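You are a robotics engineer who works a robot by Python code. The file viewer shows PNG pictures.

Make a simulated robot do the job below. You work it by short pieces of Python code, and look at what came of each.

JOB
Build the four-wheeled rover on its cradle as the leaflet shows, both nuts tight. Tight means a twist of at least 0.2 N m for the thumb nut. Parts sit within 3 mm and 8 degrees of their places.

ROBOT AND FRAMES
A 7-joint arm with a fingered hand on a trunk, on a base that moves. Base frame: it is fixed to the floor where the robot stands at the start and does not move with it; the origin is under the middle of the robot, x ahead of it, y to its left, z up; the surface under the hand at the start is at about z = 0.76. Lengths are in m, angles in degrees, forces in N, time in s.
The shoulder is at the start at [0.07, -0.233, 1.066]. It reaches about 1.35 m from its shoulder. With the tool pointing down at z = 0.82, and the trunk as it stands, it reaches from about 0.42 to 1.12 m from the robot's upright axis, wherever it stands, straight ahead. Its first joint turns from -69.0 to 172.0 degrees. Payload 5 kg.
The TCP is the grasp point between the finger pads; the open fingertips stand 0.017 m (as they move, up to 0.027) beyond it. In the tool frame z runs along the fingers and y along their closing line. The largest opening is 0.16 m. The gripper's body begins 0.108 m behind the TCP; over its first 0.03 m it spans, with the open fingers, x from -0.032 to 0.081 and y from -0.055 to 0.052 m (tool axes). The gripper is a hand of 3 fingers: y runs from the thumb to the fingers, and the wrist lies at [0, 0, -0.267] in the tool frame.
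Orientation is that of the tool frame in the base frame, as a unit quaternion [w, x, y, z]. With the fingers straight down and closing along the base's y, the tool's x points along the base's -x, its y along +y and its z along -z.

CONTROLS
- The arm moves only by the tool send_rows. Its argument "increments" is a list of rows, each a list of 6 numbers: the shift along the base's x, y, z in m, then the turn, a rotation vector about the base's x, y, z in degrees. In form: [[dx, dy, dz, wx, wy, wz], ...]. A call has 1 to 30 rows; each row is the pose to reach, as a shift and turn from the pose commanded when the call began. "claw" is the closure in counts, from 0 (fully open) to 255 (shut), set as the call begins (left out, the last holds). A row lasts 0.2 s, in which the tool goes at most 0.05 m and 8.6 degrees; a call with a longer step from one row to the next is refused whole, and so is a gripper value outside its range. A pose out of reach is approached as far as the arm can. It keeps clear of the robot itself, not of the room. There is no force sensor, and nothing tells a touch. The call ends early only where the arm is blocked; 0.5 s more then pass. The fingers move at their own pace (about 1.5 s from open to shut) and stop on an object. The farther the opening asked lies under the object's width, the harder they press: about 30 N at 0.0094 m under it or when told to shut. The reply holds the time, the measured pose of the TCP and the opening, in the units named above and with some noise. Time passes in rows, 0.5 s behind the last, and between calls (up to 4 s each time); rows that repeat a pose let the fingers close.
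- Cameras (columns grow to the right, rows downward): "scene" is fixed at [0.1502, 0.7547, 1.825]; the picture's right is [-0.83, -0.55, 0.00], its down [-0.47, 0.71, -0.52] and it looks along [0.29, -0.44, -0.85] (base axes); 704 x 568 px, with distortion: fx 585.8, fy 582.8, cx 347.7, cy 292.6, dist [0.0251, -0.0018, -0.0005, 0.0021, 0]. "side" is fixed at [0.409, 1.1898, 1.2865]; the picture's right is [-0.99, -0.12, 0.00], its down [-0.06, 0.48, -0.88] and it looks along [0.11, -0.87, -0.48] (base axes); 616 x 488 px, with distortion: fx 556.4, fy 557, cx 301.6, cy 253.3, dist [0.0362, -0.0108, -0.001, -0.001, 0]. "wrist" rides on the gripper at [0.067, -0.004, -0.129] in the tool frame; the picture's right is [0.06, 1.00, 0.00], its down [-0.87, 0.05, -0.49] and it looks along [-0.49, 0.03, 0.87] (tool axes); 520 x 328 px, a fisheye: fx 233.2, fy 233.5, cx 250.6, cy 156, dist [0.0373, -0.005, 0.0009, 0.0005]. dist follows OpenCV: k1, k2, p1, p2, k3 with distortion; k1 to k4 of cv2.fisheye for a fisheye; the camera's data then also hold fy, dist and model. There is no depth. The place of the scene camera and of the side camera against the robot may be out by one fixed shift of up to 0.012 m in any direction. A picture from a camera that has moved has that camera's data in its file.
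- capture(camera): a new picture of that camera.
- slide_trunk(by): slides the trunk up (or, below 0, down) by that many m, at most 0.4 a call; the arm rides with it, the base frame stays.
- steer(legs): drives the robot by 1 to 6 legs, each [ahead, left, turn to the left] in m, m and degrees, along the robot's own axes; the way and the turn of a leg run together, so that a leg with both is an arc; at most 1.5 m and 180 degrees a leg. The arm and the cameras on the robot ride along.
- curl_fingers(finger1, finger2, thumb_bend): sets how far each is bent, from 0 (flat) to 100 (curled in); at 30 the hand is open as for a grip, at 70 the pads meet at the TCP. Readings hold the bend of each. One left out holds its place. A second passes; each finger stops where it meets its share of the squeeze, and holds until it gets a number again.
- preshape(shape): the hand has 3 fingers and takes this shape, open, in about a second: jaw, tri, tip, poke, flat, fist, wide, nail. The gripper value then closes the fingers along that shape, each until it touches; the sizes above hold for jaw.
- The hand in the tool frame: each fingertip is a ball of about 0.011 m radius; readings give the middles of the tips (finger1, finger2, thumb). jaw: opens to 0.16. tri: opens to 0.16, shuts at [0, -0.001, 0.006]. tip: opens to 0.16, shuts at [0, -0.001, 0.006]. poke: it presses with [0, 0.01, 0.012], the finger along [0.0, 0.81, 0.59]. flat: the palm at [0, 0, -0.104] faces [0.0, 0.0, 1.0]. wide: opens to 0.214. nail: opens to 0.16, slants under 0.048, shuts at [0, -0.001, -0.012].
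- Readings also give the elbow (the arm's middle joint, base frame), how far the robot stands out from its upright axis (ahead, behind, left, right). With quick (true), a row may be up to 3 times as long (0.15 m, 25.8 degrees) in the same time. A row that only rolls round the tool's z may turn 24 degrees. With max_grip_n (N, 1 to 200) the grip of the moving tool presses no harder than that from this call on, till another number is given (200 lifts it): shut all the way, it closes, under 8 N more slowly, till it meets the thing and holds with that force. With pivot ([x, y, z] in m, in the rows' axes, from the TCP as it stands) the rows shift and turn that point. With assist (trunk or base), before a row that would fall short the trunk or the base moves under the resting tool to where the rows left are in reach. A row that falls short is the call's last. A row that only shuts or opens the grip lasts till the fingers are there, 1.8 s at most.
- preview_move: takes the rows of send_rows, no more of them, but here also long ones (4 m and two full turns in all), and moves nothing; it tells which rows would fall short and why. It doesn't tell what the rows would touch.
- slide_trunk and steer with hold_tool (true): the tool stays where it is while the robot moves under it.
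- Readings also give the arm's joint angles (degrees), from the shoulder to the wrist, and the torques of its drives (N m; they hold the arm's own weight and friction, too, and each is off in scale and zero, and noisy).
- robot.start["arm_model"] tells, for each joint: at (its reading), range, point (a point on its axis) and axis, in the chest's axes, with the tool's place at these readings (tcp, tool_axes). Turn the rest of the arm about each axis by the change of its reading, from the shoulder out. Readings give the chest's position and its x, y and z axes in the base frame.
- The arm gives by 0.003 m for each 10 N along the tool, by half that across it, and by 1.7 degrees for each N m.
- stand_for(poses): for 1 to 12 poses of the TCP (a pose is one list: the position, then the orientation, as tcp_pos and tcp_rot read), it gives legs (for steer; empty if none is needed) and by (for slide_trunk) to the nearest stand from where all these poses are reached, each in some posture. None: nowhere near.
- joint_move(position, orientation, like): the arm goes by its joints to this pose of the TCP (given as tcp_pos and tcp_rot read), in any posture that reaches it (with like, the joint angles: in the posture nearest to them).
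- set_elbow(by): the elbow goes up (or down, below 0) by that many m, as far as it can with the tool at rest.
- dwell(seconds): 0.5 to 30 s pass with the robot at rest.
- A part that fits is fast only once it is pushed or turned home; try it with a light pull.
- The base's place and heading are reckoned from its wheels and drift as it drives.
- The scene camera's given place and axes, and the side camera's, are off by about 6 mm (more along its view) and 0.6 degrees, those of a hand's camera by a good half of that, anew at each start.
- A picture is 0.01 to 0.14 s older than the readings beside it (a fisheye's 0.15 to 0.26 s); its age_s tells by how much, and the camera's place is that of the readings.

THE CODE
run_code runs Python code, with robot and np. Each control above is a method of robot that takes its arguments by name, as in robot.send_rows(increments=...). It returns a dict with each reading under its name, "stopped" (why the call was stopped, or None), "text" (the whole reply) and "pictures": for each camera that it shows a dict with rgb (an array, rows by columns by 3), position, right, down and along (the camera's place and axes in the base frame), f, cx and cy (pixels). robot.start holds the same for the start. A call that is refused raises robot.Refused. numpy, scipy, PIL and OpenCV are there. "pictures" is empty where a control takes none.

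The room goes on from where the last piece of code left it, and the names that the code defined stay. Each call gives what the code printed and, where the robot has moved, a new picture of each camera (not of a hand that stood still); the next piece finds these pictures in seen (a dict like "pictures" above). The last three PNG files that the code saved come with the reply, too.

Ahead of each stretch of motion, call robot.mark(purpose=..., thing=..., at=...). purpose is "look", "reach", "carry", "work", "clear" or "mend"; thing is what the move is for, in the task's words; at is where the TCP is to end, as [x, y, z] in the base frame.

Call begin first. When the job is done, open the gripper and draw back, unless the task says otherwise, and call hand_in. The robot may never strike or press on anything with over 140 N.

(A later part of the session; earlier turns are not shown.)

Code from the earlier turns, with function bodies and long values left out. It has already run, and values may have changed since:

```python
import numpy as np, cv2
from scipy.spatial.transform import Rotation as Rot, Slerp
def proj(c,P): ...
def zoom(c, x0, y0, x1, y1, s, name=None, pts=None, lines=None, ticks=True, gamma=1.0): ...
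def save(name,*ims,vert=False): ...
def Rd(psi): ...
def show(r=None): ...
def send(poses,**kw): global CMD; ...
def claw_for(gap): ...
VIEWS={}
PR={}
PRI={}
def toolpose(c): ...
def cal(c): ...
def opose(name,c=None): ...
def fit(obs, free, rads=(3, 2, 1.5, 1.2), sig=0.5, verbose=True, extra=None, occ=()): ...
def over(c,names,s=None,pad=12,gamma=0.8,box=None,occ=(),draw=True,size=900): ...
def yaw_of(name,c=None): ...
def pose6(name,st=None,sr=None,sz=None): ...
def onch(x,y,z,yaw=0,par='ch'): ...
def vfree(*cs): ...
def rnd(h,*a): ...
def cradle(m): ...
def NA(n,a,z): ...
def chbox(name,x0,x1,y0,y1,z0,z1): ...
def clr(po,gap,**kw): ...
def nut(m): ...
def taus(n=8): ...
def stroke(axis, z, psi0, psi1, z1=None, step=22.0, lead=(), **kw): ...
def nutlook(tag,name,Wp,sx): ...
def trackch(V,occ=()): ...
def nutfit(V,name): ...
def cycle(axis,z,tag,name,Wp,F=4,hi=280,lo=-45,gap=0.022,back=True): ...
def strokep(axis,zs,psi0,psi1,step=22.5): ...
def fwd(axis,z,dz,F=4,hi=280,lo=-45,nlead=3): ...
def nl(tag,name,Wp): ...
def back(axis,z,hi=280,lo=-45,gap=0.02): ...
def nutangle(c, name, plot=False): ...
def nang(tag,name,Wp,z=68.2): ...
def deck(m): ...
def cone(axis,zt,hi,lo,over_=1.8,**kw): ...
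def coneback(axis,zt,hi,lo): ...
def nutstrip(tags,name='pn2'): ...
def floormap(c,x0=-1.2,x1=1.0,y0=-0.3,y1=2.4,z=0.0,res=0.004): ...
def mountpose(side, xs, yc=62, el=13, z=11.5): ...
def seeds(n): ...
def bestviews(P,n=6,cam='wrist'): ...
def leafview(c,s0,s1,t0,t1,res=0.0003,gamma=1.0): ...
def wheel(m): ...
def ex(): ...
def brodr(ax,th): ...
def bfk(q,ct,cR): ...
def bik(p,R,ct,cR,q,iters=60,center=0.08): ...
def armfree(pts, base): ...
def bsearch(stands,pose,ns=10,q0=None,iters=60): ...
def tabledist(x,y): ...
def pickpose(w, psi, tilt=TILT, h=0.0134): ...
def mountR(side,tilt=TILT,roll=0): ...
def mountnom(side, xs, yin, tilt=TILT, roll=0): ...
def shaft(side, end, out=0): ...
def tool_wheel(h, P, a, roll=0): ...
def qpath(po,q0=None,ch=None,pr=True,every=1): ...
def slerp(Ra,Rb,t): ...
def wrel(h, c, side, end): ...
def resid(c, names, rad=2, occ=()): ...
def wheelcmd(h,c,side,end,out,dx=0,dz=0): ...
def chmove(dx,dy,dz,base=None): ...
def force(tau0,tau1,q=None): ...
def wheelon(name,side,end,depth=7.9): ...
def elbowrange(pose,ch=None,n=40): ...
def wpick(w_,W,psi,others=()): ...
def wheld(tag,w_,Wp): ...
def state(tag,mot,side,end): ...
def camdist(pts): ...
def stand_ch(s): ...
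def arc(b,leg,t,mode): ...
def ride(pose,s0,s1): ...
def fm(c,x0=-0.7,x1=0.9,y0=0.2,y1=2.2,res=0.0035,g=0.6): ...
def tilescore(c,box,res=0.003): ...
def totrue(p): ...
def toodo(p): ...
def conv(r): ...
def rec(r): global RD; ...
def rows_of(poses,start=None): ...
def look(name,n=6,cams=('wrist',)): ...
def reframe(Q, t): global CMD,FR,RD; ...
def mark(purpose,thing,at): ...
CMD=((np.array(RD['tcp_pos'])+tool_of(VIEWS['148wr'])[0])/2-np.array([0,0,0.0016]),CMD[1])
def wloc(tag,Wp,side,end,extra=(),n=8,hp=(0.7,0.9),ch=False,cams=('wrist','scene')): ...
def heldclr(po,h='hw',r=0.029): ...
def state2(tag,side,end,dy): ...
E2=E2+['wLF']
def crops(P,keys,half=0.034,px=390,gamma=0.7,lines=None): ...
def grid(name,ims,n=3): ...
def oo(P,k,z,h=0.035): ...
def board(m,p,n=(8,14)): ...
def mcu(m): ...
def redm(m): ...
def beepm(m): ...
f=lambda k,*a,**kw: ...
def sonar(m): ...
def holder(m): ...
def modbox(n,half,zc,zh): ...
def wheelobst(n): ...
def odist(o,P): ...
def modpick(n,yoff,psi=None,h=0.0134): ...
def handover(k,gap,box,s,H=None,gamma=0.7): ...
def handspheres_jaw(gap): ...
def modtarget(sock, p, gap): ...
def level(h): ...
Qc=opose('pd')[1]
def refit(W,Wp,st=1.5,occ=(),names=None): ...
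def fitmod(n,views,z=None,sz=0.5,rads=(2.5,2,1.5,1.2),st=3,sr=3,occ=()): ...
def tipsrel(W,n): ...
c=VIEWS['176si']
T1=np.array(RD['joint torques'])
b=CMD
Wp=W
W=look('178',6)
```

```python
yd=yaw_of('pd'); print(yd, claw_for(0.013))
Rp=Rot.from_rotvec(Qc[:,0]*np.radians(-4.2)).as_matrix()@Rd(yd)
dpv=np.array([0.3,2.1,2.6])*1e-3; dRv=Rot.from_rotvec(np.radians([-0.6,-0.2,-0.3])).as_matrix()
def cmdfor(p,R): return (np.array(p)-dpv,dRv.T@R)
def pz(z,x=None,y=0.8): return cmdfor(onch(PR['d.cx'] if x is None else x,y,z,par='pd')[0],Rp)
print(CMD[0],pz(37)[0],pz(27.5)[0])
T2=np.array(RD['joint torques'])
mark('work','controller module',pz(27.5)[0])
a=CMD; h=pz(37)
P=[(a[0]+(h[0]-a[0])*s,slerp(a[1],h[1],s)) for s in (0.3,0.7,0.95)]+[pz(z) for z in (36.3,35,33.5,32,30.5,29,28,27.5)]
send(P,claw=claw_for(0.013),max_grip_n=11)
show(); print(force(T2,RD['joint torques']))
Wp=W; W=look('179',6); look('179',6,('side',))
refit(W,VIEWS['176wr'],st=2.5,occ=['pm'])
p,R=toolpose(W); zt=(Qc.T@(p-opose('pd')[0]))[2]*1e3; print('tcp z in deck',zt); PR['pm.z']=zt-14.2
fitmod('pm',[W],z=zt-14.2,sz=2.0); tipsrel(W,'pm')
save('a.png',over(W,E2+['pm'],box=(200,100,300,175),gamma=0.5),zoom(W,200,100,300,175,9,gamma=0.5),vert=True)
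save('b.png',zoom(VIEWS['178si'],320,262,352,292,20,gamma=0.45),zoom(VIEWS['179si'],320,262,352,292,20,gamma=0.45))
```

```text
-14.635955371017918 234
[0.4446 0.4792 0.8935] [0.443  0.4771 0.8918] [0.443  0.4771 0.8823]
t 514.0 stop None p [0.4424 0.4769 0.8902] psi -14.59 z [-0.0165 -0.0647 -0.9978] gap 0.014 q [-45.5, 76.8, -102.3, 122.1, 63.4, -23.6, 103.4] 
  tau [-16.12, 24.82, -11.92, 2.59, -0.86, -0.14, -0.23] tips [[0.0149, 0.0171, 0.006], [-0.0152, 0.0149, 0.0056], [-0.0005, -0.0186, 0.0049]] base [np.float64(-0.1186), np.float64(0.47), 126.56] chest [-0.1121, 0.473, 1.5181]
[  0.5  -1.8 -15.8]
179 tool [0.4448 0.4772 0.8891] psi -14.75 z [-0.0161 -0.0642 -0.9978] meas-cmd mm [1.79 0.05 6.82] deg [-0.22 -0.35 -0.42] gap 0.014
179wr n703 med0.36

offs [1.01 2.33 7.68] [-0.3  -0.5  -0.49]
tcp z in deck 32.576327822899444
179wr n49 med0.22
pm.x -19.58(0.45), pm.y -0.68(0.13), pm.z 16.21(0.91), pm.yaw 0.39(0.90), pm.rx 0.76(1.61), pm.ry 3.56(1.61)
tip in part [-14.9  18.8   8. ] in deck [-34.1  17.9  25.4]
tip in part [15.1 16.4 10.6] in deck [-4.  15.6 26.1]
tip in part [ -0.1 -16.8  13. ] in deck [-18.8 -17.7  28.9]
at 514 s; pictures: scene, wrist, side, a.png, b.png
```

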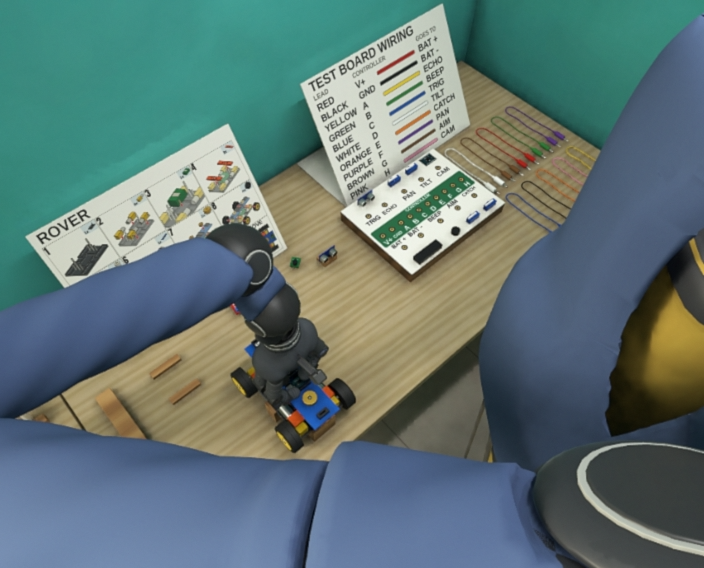

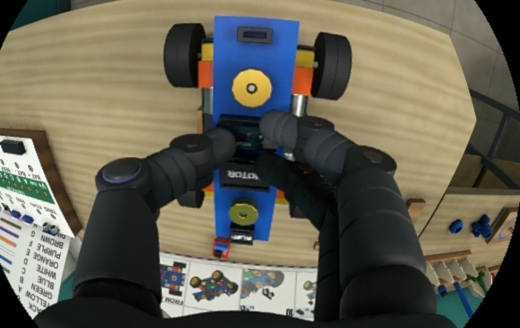

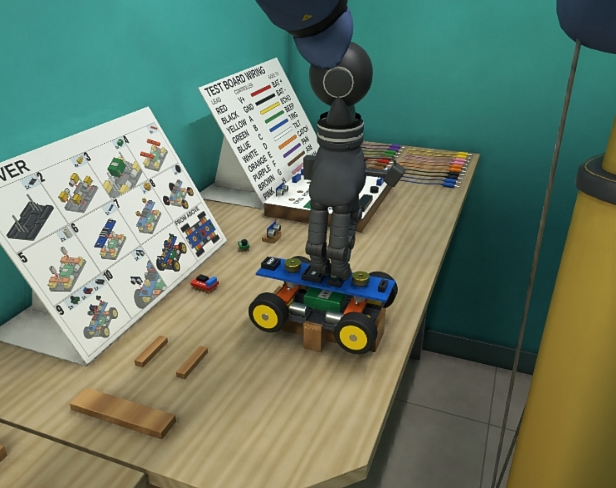

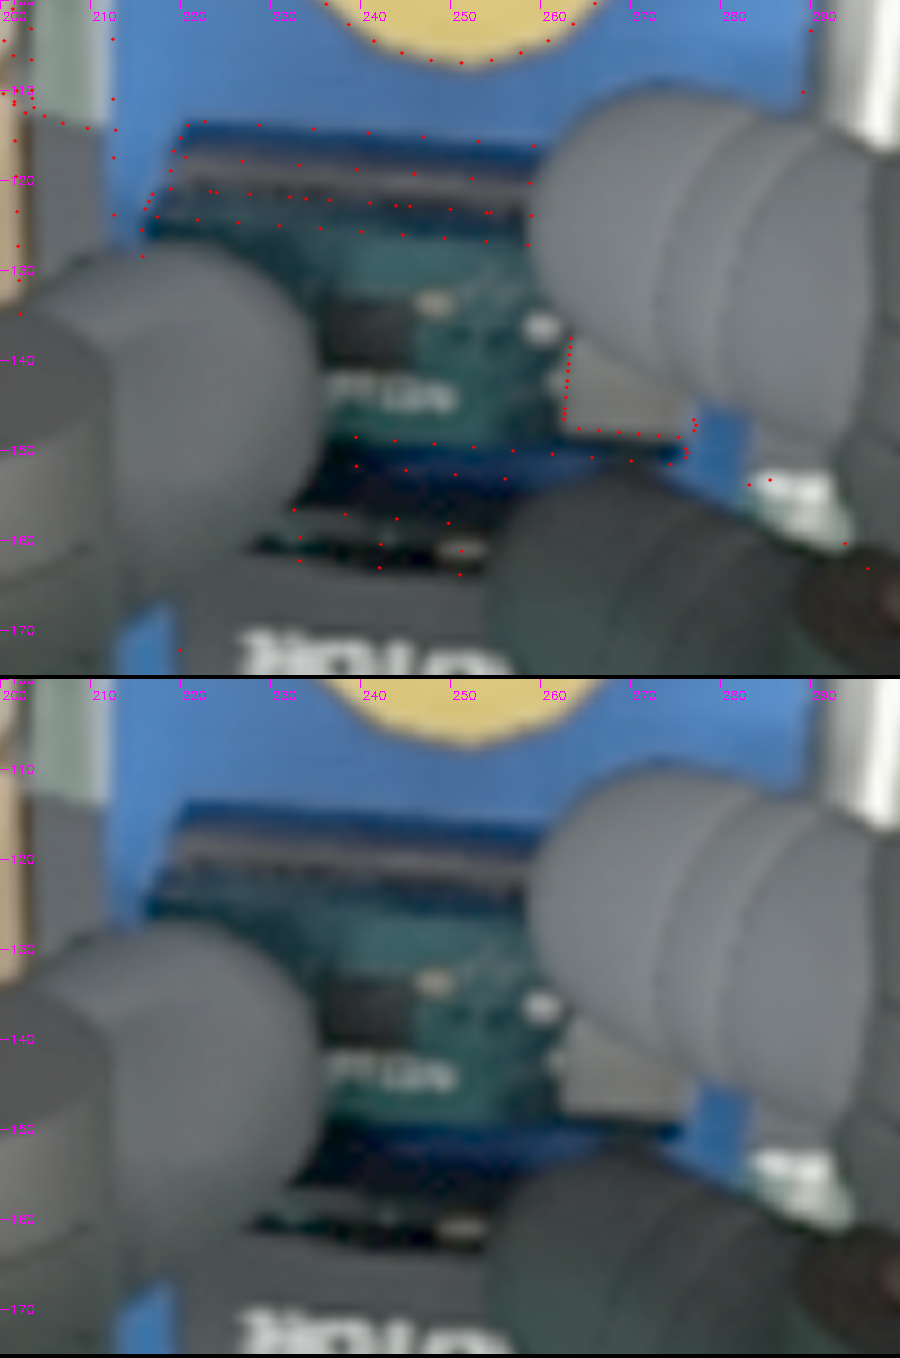

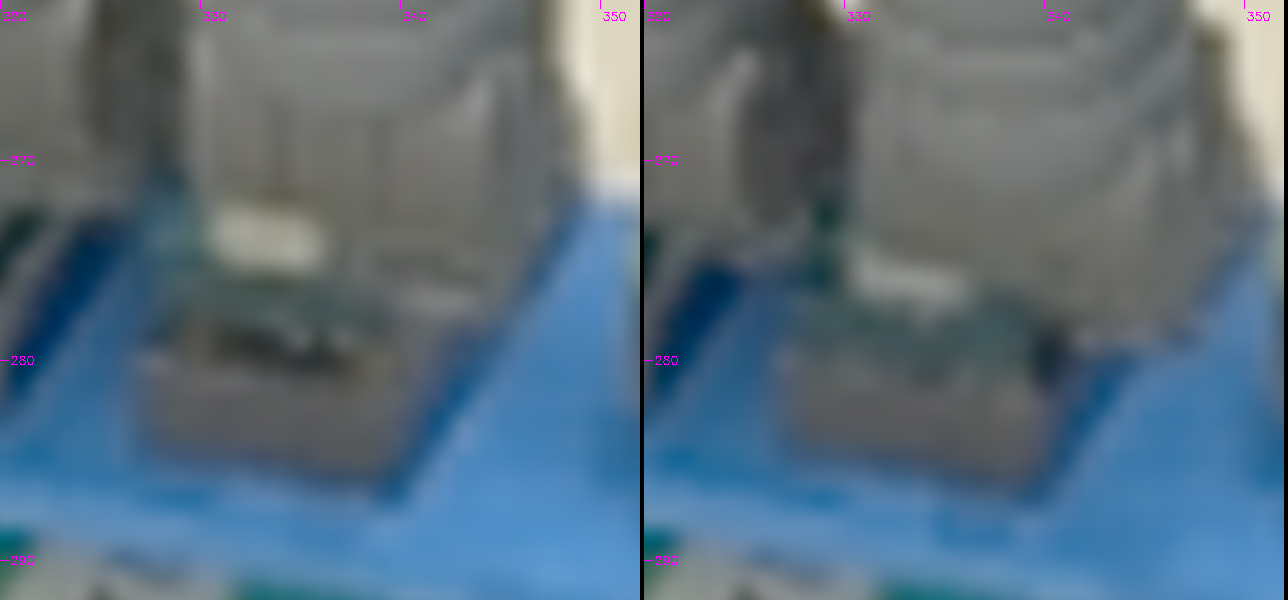

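```python
def sidefit(tag,occ=(),n=None):
    c=VIEWS[tag+'si']; vn=vfree(c)
    for k in vn[:3]: PRI[k]=(0,2.5)
    fit([(c,['pd','pn1','pn2','wLN','wLF','pbat'])],vn,rads=(2.5,2,1.5,1.2),occ=list(occ)+E2); return c
S=look('179b',16,('side',)); c=sidefit('179b',occ=['pm'])
c8=sidefit('178',occ=['pm'])
ims=[]
z0=PR['pm.z']; sv={k:PR['pm.'+k] for k in('x','y','z','yaw','rx','ry')}
for k,v in dict(x=PR['d.cx'],y=0,yaw=0,rx=0,ry=0).items(): PR['pm.'+k]=v
def lines_of(c,z):
    L=[]
    def pl(P): return proj(cal(c),np.array([onch(*p,par='pd')[0] for p in P]))
    cx=PR['d.cx']; w=PR['mc.w']; l=PR['mc.l']; t=PR['mc.t']
    L.append((pl([(cx-w,l,z),(cx+w,l,z),(cx+w,l,z-t),(cx-w,l,z-t),(cx-w,l,z)]),(255,0,0)))
    L.append((pl([(cx-4,l,z),(cx+4,l,z),(cx+4,l,z+4),(cx-4,l,z+4),(cx-4,l,z)]),(255,255,0)))
    a=PR['d.chx']; b_=PR['d.chy']; h=PR['d.h']
    L.append((pl([(cx-a,b_,0),(cx+a,b_,0),(cx+a,b_,h),(cx-a,b_,h),(cx-a,b_,0)]),(0,255,0)))
    return L
for k,v in sv.items(): PR['pm.'+k]=v
save('a.png',zoom(cal(c8),324,266,346,290,24,gamma=0.45,lines=lines_of(c8,19)),zoom(cal(c),324,266,346,290,24,gamma=0.45,lines=lines_of(c,16.2)),zoom(cal(c),324,266,346,290,24,gamma=0.45,lines=lines_of(c,13.6)))
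```

```text
179bsi n995 med0.20

178si n969 med0.20
at 514 s; pictures: a.png
```

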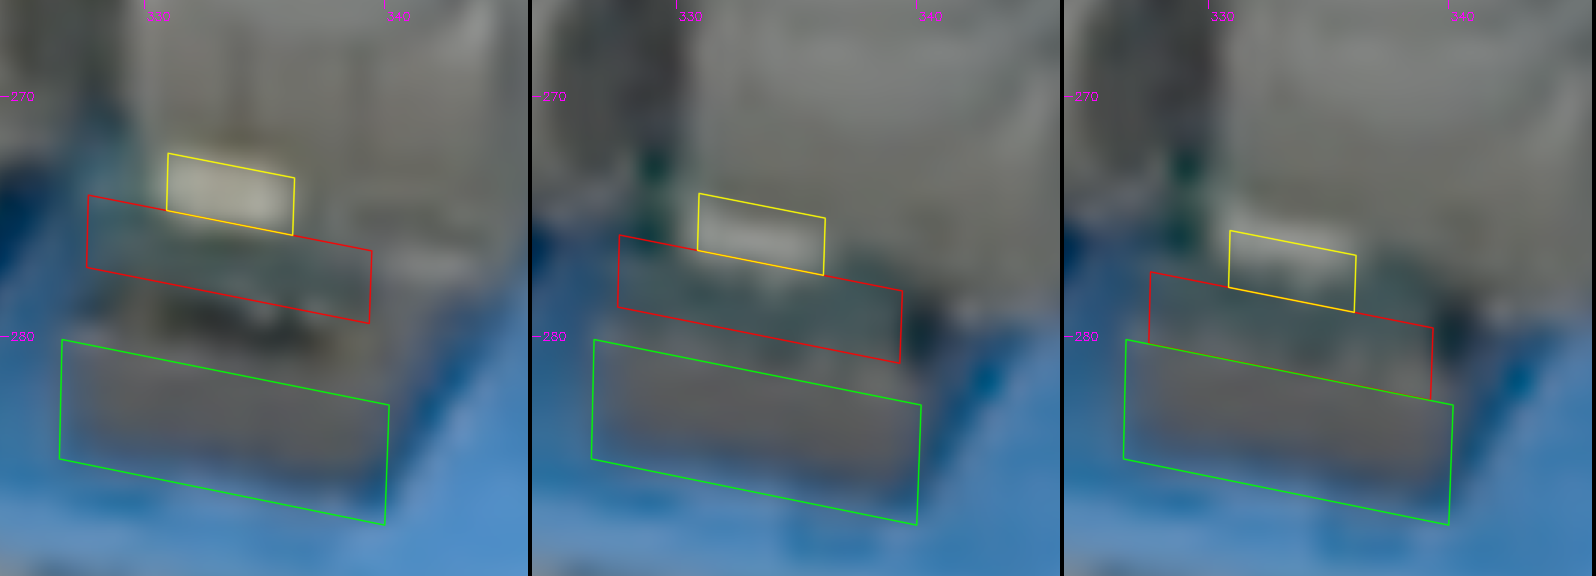

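```python
a=CMD; piv=onch(PR['d.cx'],17,20,par='pd')[0]-dpv-np.array([0,0,0.005])
def st(s,ang=2.0,dz=3.5):
    Rr=Rot.from_rotvec(Qc[:,0]*np.radians(ang*s)).as_matrix()
    return (piv+Rr@(a[0]-piv)-np.array([0,0,dz*s*1e-3]),Rr@a[1])
send([st(s) for s in (0.15,0.35,0.6,0.85,1,1)])
show(); print(force(T2,RD['joint torques']))
Wp=W; W=look('180',6); look('180',10,('side',))
refit(W,Wp,st=2.5,occ=['pm'])
p,R=toolpose(W); zt=(Qc.T@(p-opose('pd')[0]))[2]*1e3; print('tcp z in deck',zt); PR['pm.z']=zt-16.3
c=sidefit('180',occ=['pm'])
fitmod('pm',[W],z=zt-16.3,sz=2.0); tipsrel(W,'pm')
save('a.png',over(W,E2+['pm'],box=(200,100,300,175),gamma=0.5),zoom(W,200,100,300,175,9,gamma=0.5),vert=True)
save('b.png',zoom(cal(c),324,266,346,290,24,gamma=0.45),zoom(cal(c),324,266,346,290,24,gamma=0.45,lines=lines_of(c,16.2)),zoom(cal(c),324,266,346,290,24,gamma=0.45,lines=lines_of(c,13.6)))
```

```text
t 515.2 stop None p [0.4433 0.4769 0.8898] psi -14.71 z [-0.0078 -0.0374 -0.9993] gap 0.0144 q [-46.2, 75.6, -102.1, 121.7, 66.0, -24.1, 102.0] 
  tau [-14.45, 24.65, -9.84, -0.98, -0.95, -1.61, -0.25] tips [[0.0149, 0.0171, 0.006], [-0.0152, 0.0149, 0.0056], [-0.0005, -0.0186, 0.0049]] base [np.float64(-0.1187), np.float64(0.47), 126.56] chest [-0.114, 0.4728, 1.5191]
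[  5.4  -1.2 -26.3]
180 tool [0.4446 0.477  0.8883] psi -14.87 z [-0.0056 -0.0361 -0.9993] meas-cmd mm [ 1.73  0.27 10.03] deg [-0.54 -0.43 -0.54] gap 0.0144
180wr n688 med0.37

offs [ 0.35  2.18 10.85] [-0.82 -0.52 -0.65]
tcp z in deck 31.673902858691516
180si n968 med0.20

180wr n52 med0.20
pm.x -19.83(0.44), pm.y -0.68(0.13), pm.z 14.40(0.91), pm.yaw -0.13(0.86), pm.rx 0.84(1.59), pm.ry 2.14(1.69)
tip in part [-15.2  18.2   9.7] in deck [-34.6  17.4  24.9]
tip in part [14.8 15.9 11.5] in deck [-4.5 15.  25.6]
tip in part [ -0.1 -17.4  13.4] in deck [-19.4 -18.3  27.5]
at 515 s; pictures: scene, wrist, side, a.png, b.png
```

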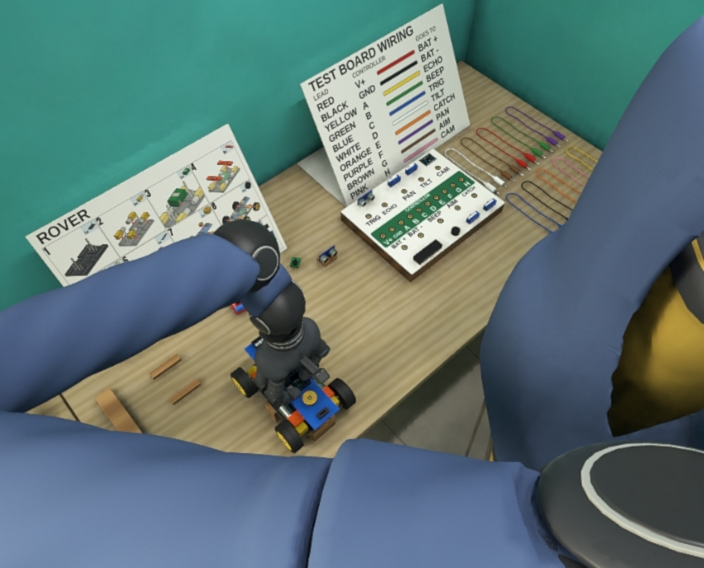

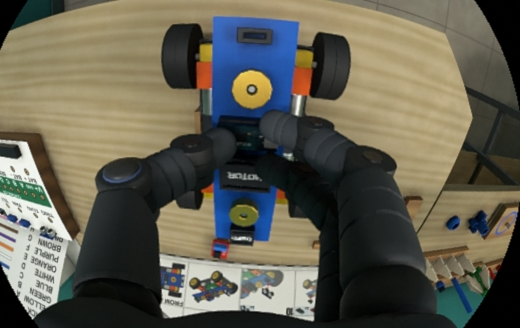

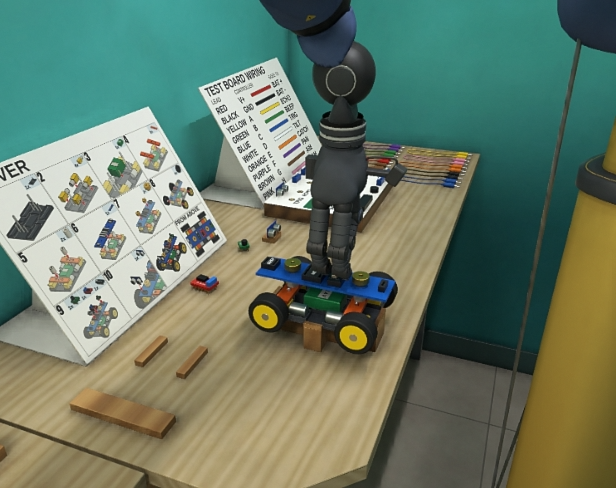

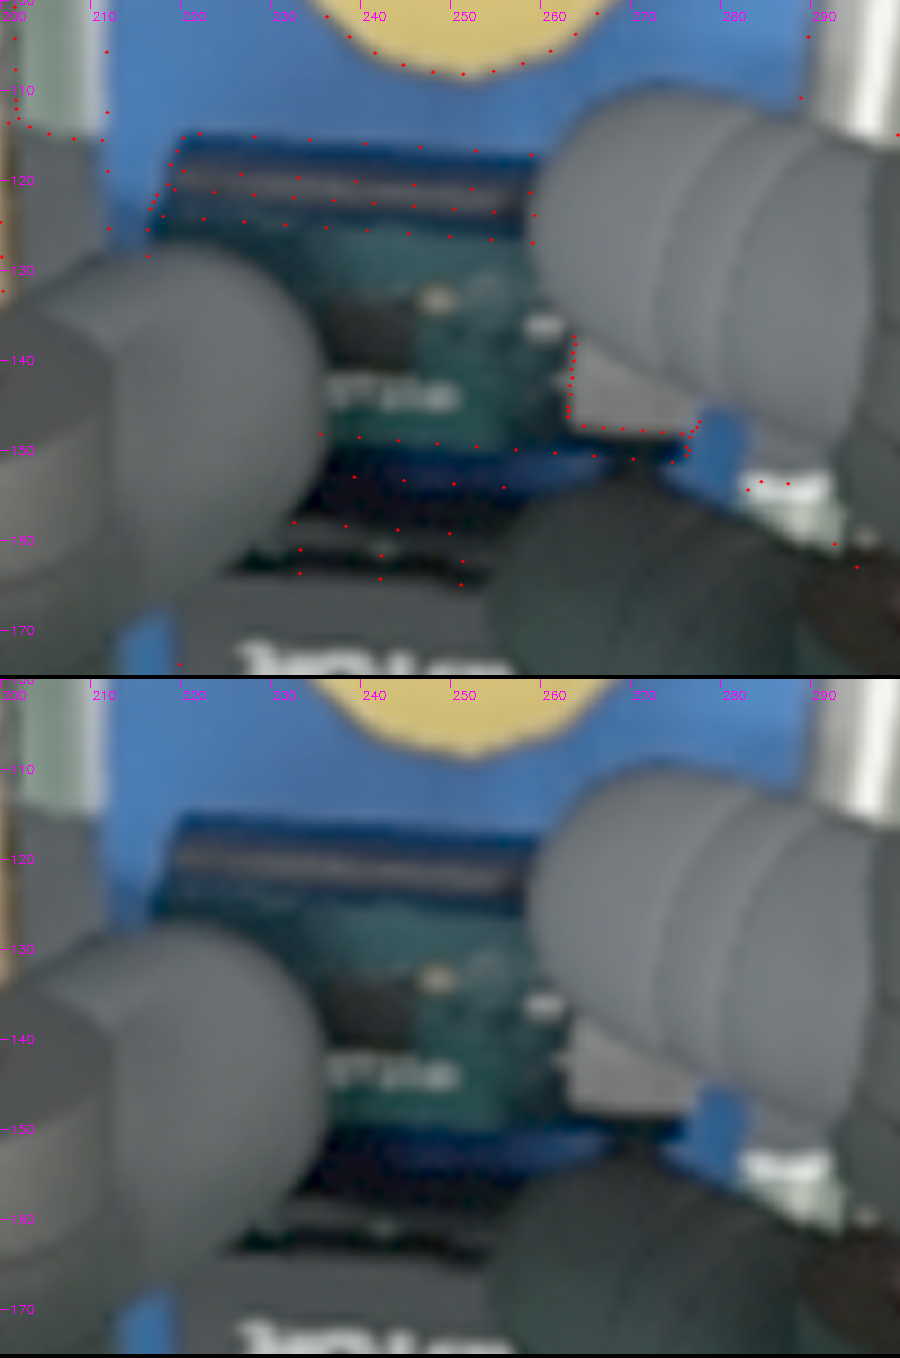

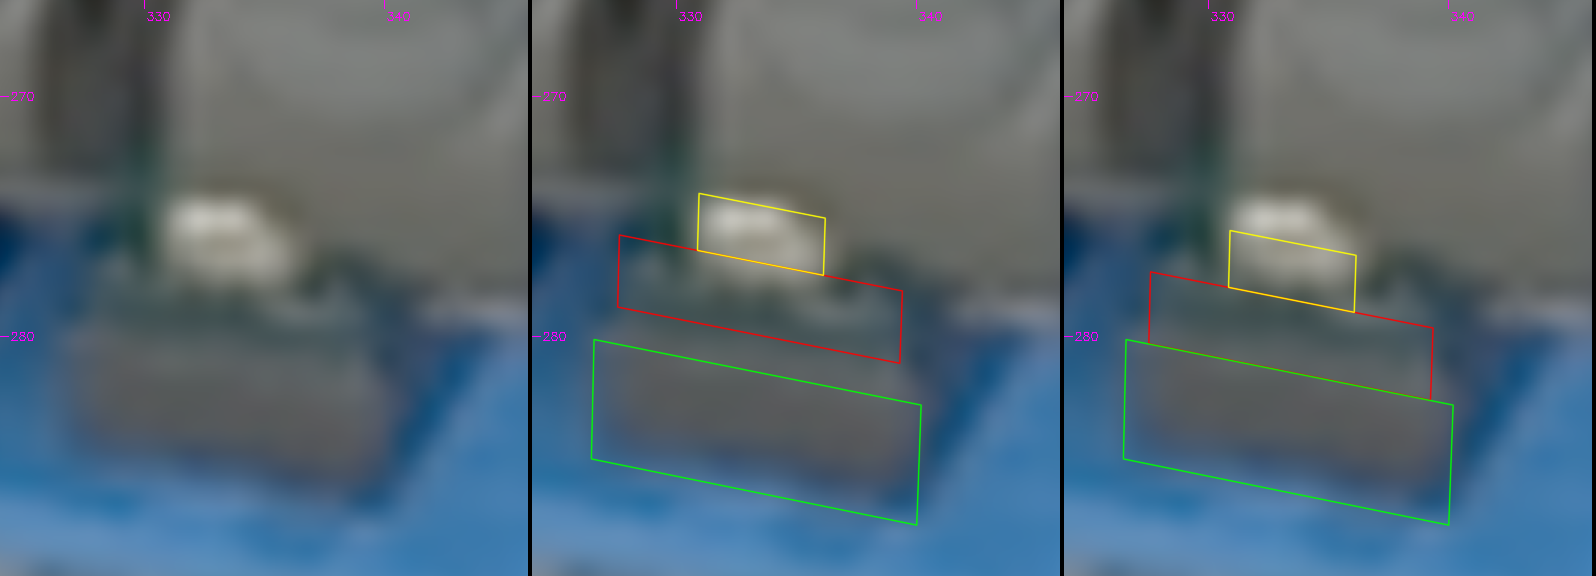

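```python
b=CMD
send([chmove(0,0,-d,b) for d in (0.7,1.5,2.2,2.2)])
show(); print(force(T2,RD['joint torques']))
Wp=W; W=look('181',6); look('181',10,('side',))
refit(W,Wp,st=2.5,occ=['pm'])
p,R=toolpose(W); zt=(Qc.T@(p-opose('pd')[0]))[2]*1e3; print('tcp z in deck',zt)
c=sidefit('181',occ=['pm'])
fitmod('pm',[W],z=zt-16.8,sz=2.0); tipsrel(W,'pm')
save('a.png',zoom(Wp,200,100,300,175,9,gamma=0.5),zoom(W,200,100,300,175,9,gamma=0.5),vert=True)
save('b.png',zoom(cal(VIEWS['180si']),324,266,346,290,24,gamma=0.45),zoom(cal(c),324,266,346,290,24,gamma=0.45),zoom(cal(c),324,266,346,290,24,gamma=0.45,lines=lines_of(c,15)))
```

```text
t 516.2 stop None p [0.4431 0.4766 0.8901] psi -14.69 z [-0.0076 -0.0354 -0.9993] gap 0.0123 q [-46.3, 75.5, -102.1, 121.7, 66.2, -24.1, 101.8] 
  tau [-12.31, 22.23, -7.77, -1.02, -0.65, -0.78, -0.33] tips [[0.0149, 0.0171, 0.006], [-0.0152, 0.0149, 0.0056], [-0.0001, -0.0177, 0.0055]] base [np.float64(-0.1186), np.float64(0.47), 126.56] chest [-0.1144, 0.473, 1.5191]
[  2.6  -1.4 -30.3]
181 tool [0.4445 0.4767 0.8886] psi -14.85 z [-0.0043 -0.0351 -0.9994] meas-cmd mm [ 1.63 -0.07 12.49] deg [-0.48 -0.5  -0.52] gap 0.0123
181wr n693 med0.38

offs [ 0.28  1.91 13.42] [-0.56 -0.4  -0.62]
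tcp z in deck 32.048727241134806
181si n968 med0.20

181wr n52 med0.22
pm.x -20.02(0.47), pm.y -0.66(0.14), pm.z 14.71(1.00), pm.yaw -0.04(0.98), pm.rx 0.54(1.90), pm.ry 1.07(1.66)
tip in part [-14.8  17.9  10.2] in deck [-34.6  17.1  25.4]
tip in part [15.2 15.6 11.4] in deck [-4.6 14.8 26. ]
tip in part [ -0.  -16.9  12.6] in deck [-19.8 -17.7  27.2]
at 516 s; pictures: scene, wrist, side, a.png, b.png
```

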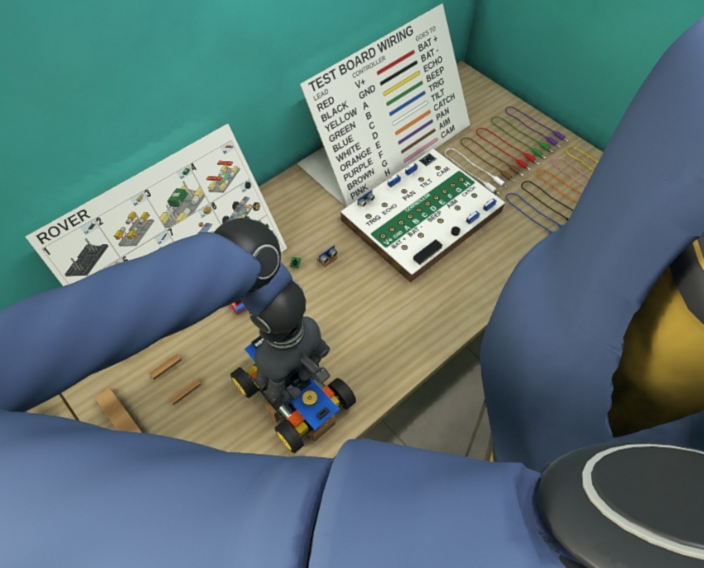

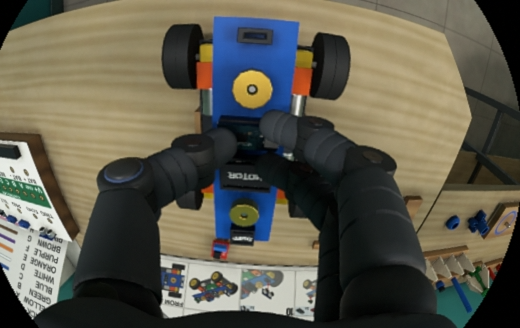

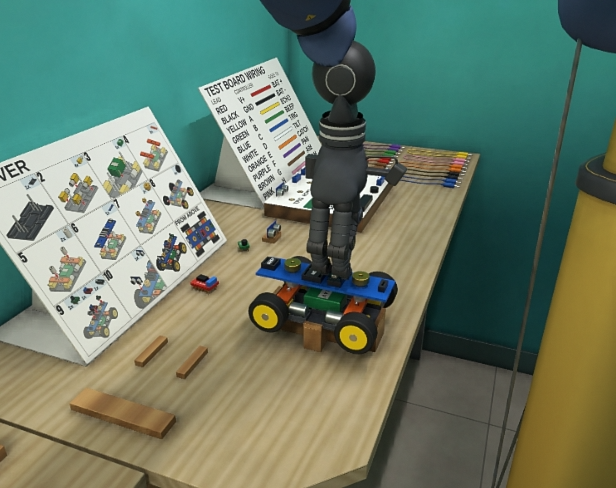

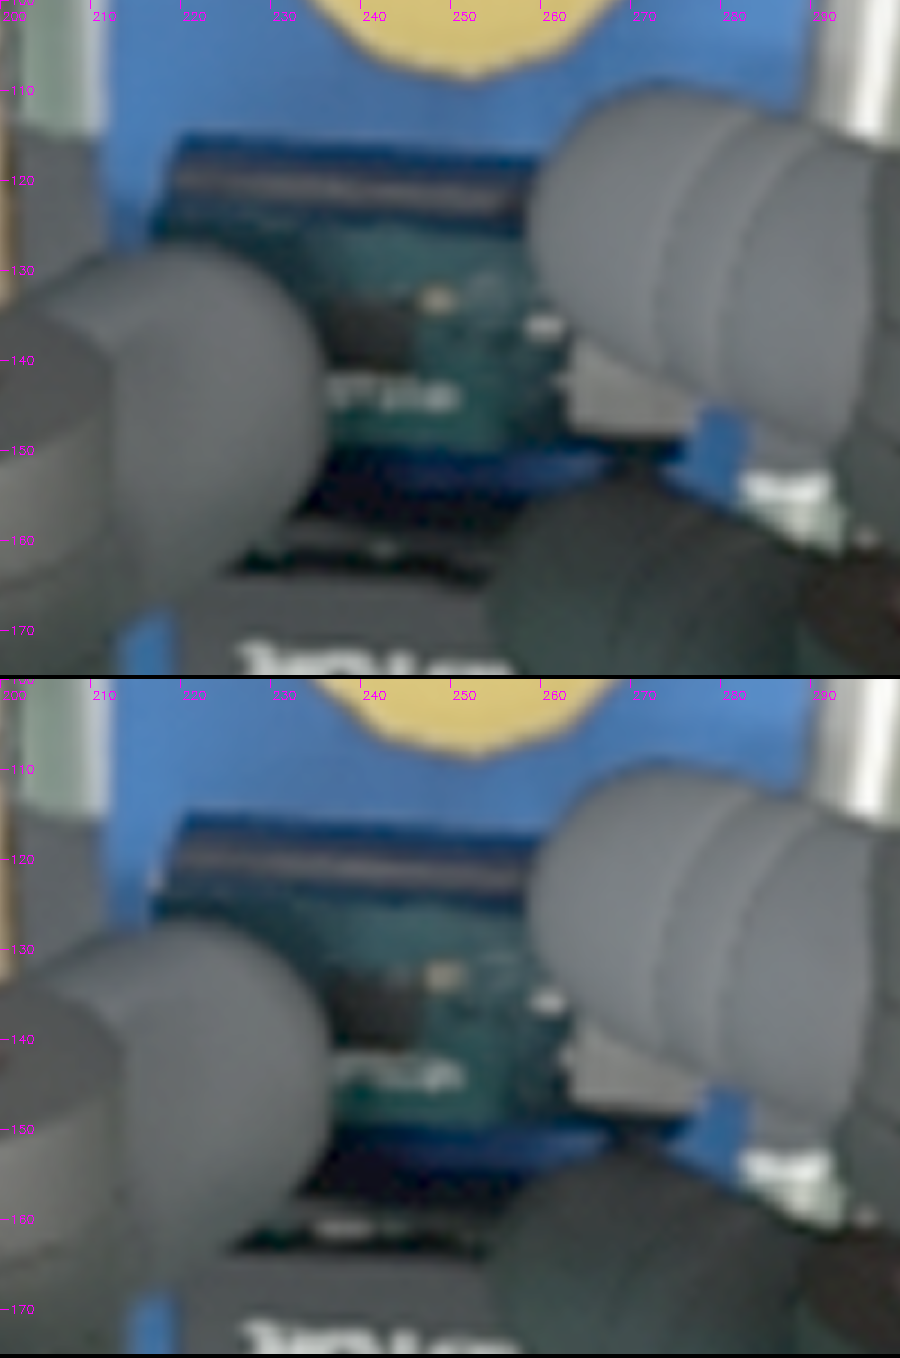

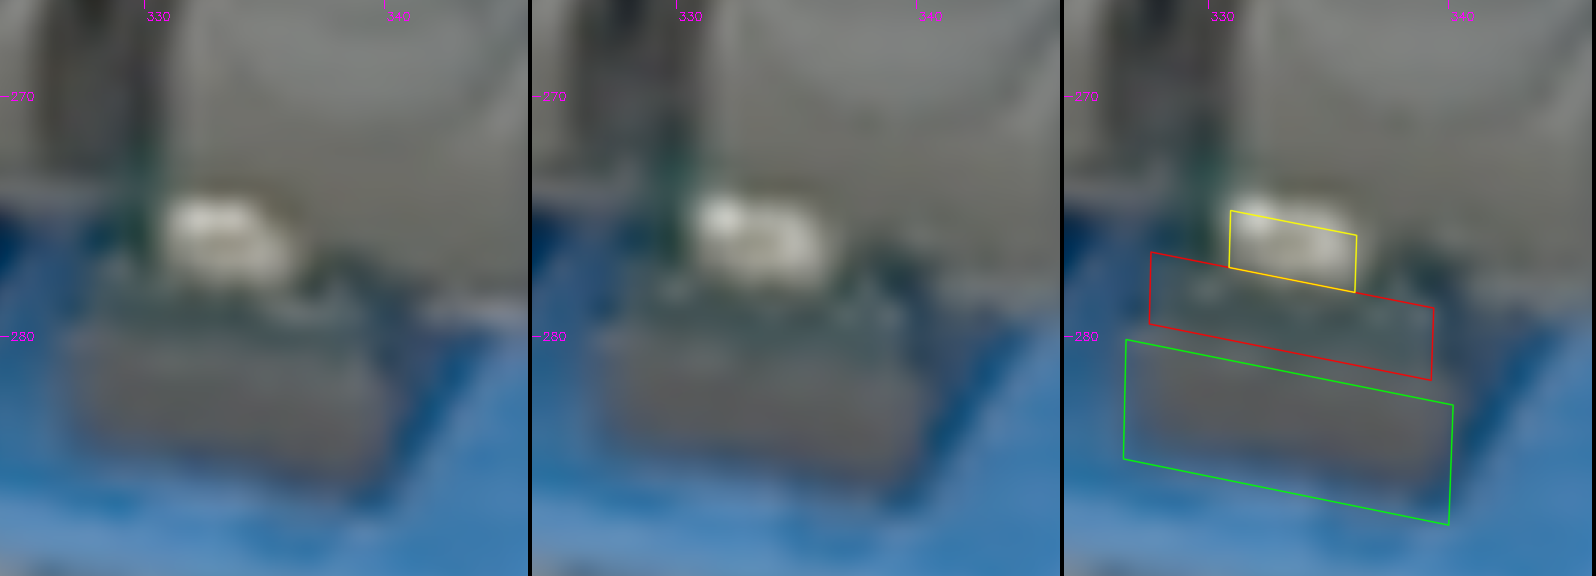

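```python
Rp=Rd(yd); b=CMD
dpv=np.array([0.5,2.3,2.6])*1e-3
top=pz(36,y=-0.9); low=pz(19.7,y=-0.9)
mark('reach','controller module',low[0])
P=[(b[0]+(top[0]-b[0])*np.array([s*s,s*s,s]),slerp(b[1],top[1],s*s)) for s in (0.25,0.55,0.85,1.0)]
send(P)
send([top,pz(35,y=-0.9),pz(31,y=-0.9),pz(26,y=-0.9),pz(22,y=-0.9),low],claw=claw_for(0.047))
show()
Wp=W; W=look('182',6); look('182',10,('side',))
refit(W,VIEWS['176wr'],st=2.5,occ=['pm'])
fitmod('pm',[W],z=14.7,sz=2.0); tipsrel(W,'pm')
save('a.png',over(W,E2+['pm'],box=(190,95,310,185),gamma=0.5),zoom(W,190,95,310,185,7.5,gamma=0.5),vert=True)
```

```text
t 519.9 stop None p [0.4416 0.4773 0.8774] psi -14.46 z [-0.0016  0.0042 -1.    ] gap 0.0468 q [-44.8, 73.0, -103.4, 120.3, 69.6, -25.7, 99.7] 
  tau [-24.27, 27.32, -15.97, 6.45, -0.32, -0.21, -0.29] tips [[0.0153, 0.0343, 0.0056], [-0.0148, 0.0343, 0.0062], [0.0003, -0.0359, 0.005]] base [np.float64(-0.1186), np.float64(0.47), 126.56] chest [-0.1089, 0.4729, 1.5207]
182 tool [0.442  0.4778 0.8772] psi -14.38 z [ 0.0011  0.008  -1.    ] meas-cmd mm [-0.37  2.56  2.64] deg [-0.14 -0.26 -0.05] gap 0.0468
182wr n847 med0.44

offs [-0.04  2.84  3.37] [-0.17 -0.48 -0.12]
182wr n98 med0.18
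pm.x -20.50(0.30), pm.y -0.72(0.10), pm.z 15.63(0.57), pm.yaw -0.07(0.83), pm.rx 1.02(1.59), pm.ry -0.39(1.10)
tip in part [-15.5  34.5  -1. ] in deck [-35.9  33.8  15.1]
tip in part [14.6 34.6 -1.7] in deck [-5.8 33.9 14.6]
tip in part [ -0.2 -35.6   0.2] in deck [-20.7 -36.4  15.2]
at 520 s; pictures: scene, wrist, side, a.png
```

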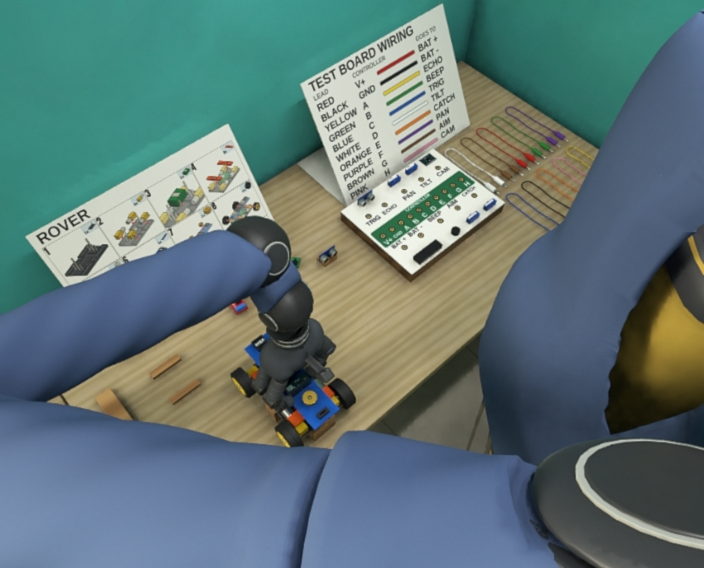

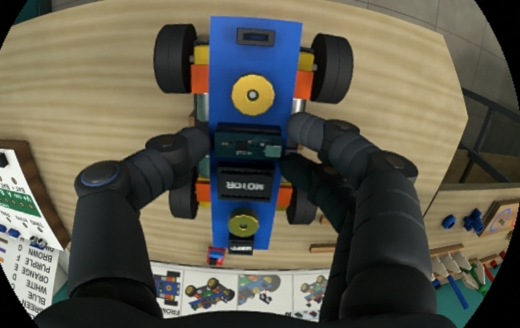

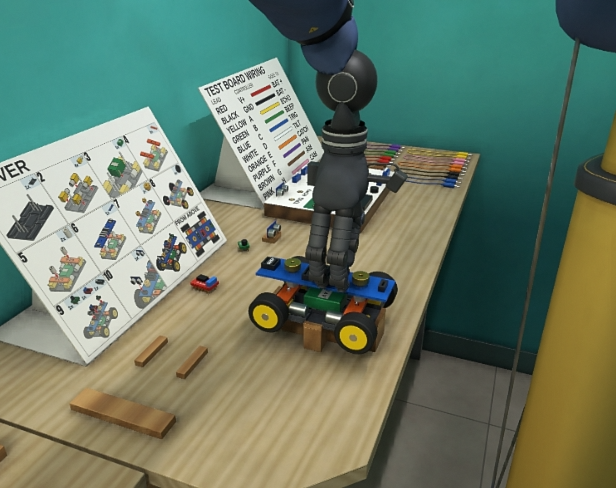

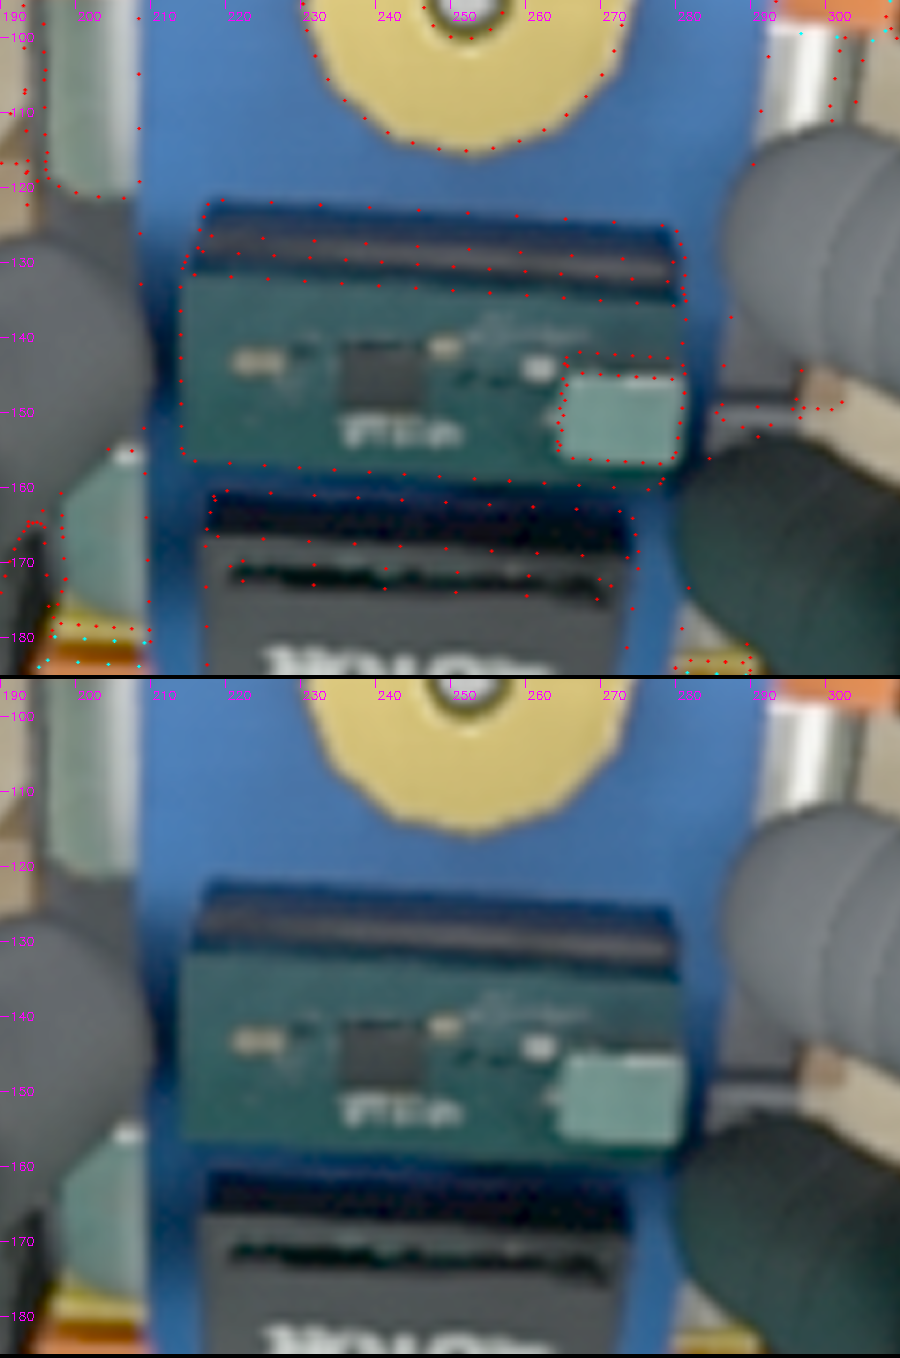

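```python
b=CMD
mark('work','controller module',b[0])
send([chmove(0.4,0.4,-1.5,b),chmove(0.4,0.4,-1.5,b)]+[chmove(0.4,0.4,-1.5,b)]*3,claw=255,max_grip_n=4)
show(); T3=np.array(RD['joint torques'])
Wa=look('183',4); refit(Wa,W,occ=['pm']); fitmod('pm',[Wa],z=15,sz=2.0); tipsrel(Wa,'pm')
```

```text
t 521.3 stop None p [0.4424 0.4746 0.882 ] psi -14.35 z [ 0.0046  0.0056 -1.    ] gap 0.0263 q [-45.2, 73.1, -103.5, 120.5, 70.0, -25.7, 99.3] 
  tau [-17.27, 24.97, -10.75, 1.83, -0.24, -0.59, -0.12] tips [[0.015, 0.025, 0.0067], [-0.0149, 0.024, 0.0072], [-0.0003, -0.0239, 0.0038]] base [np.float64(-0.1187), np.float64(0.47), 126.56] chest [-0.1128, 0.4728, 1.5201]
183 tool [0.4447 0.473  0.8827] psi -14.33 z [ 0.0058  0.0051 -1.    ] meas-cmd mm [ 1.82 -2.53  9.69] deg [-0.31 -0.53  0.01] gap 0.0263
183wr n749 med0.44

offs [0.1  1.05 8.28] [-0.13 -0.79 -0.01]
183wr n66 med0.20
pm.x -20.63(0.60), pm.y 0.14(0.24), pm.z 15.76(1.22), pm.yaw 0.77(1.10), pm.rx 0.74(2.16), pm.ry -0.54(1.39)
tip in part [-13.7  23.2   1.4] in deck [-34.6  23.2  17.3]
tip in part [16.2 22.   0.9] in deck [-4.7 22.3 17.1]
tip in part [  1.2 -25.8   4.4] in deck [-19.1 -25.7  19.8]
at 522 s; pictures: scene, wrist, side
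```

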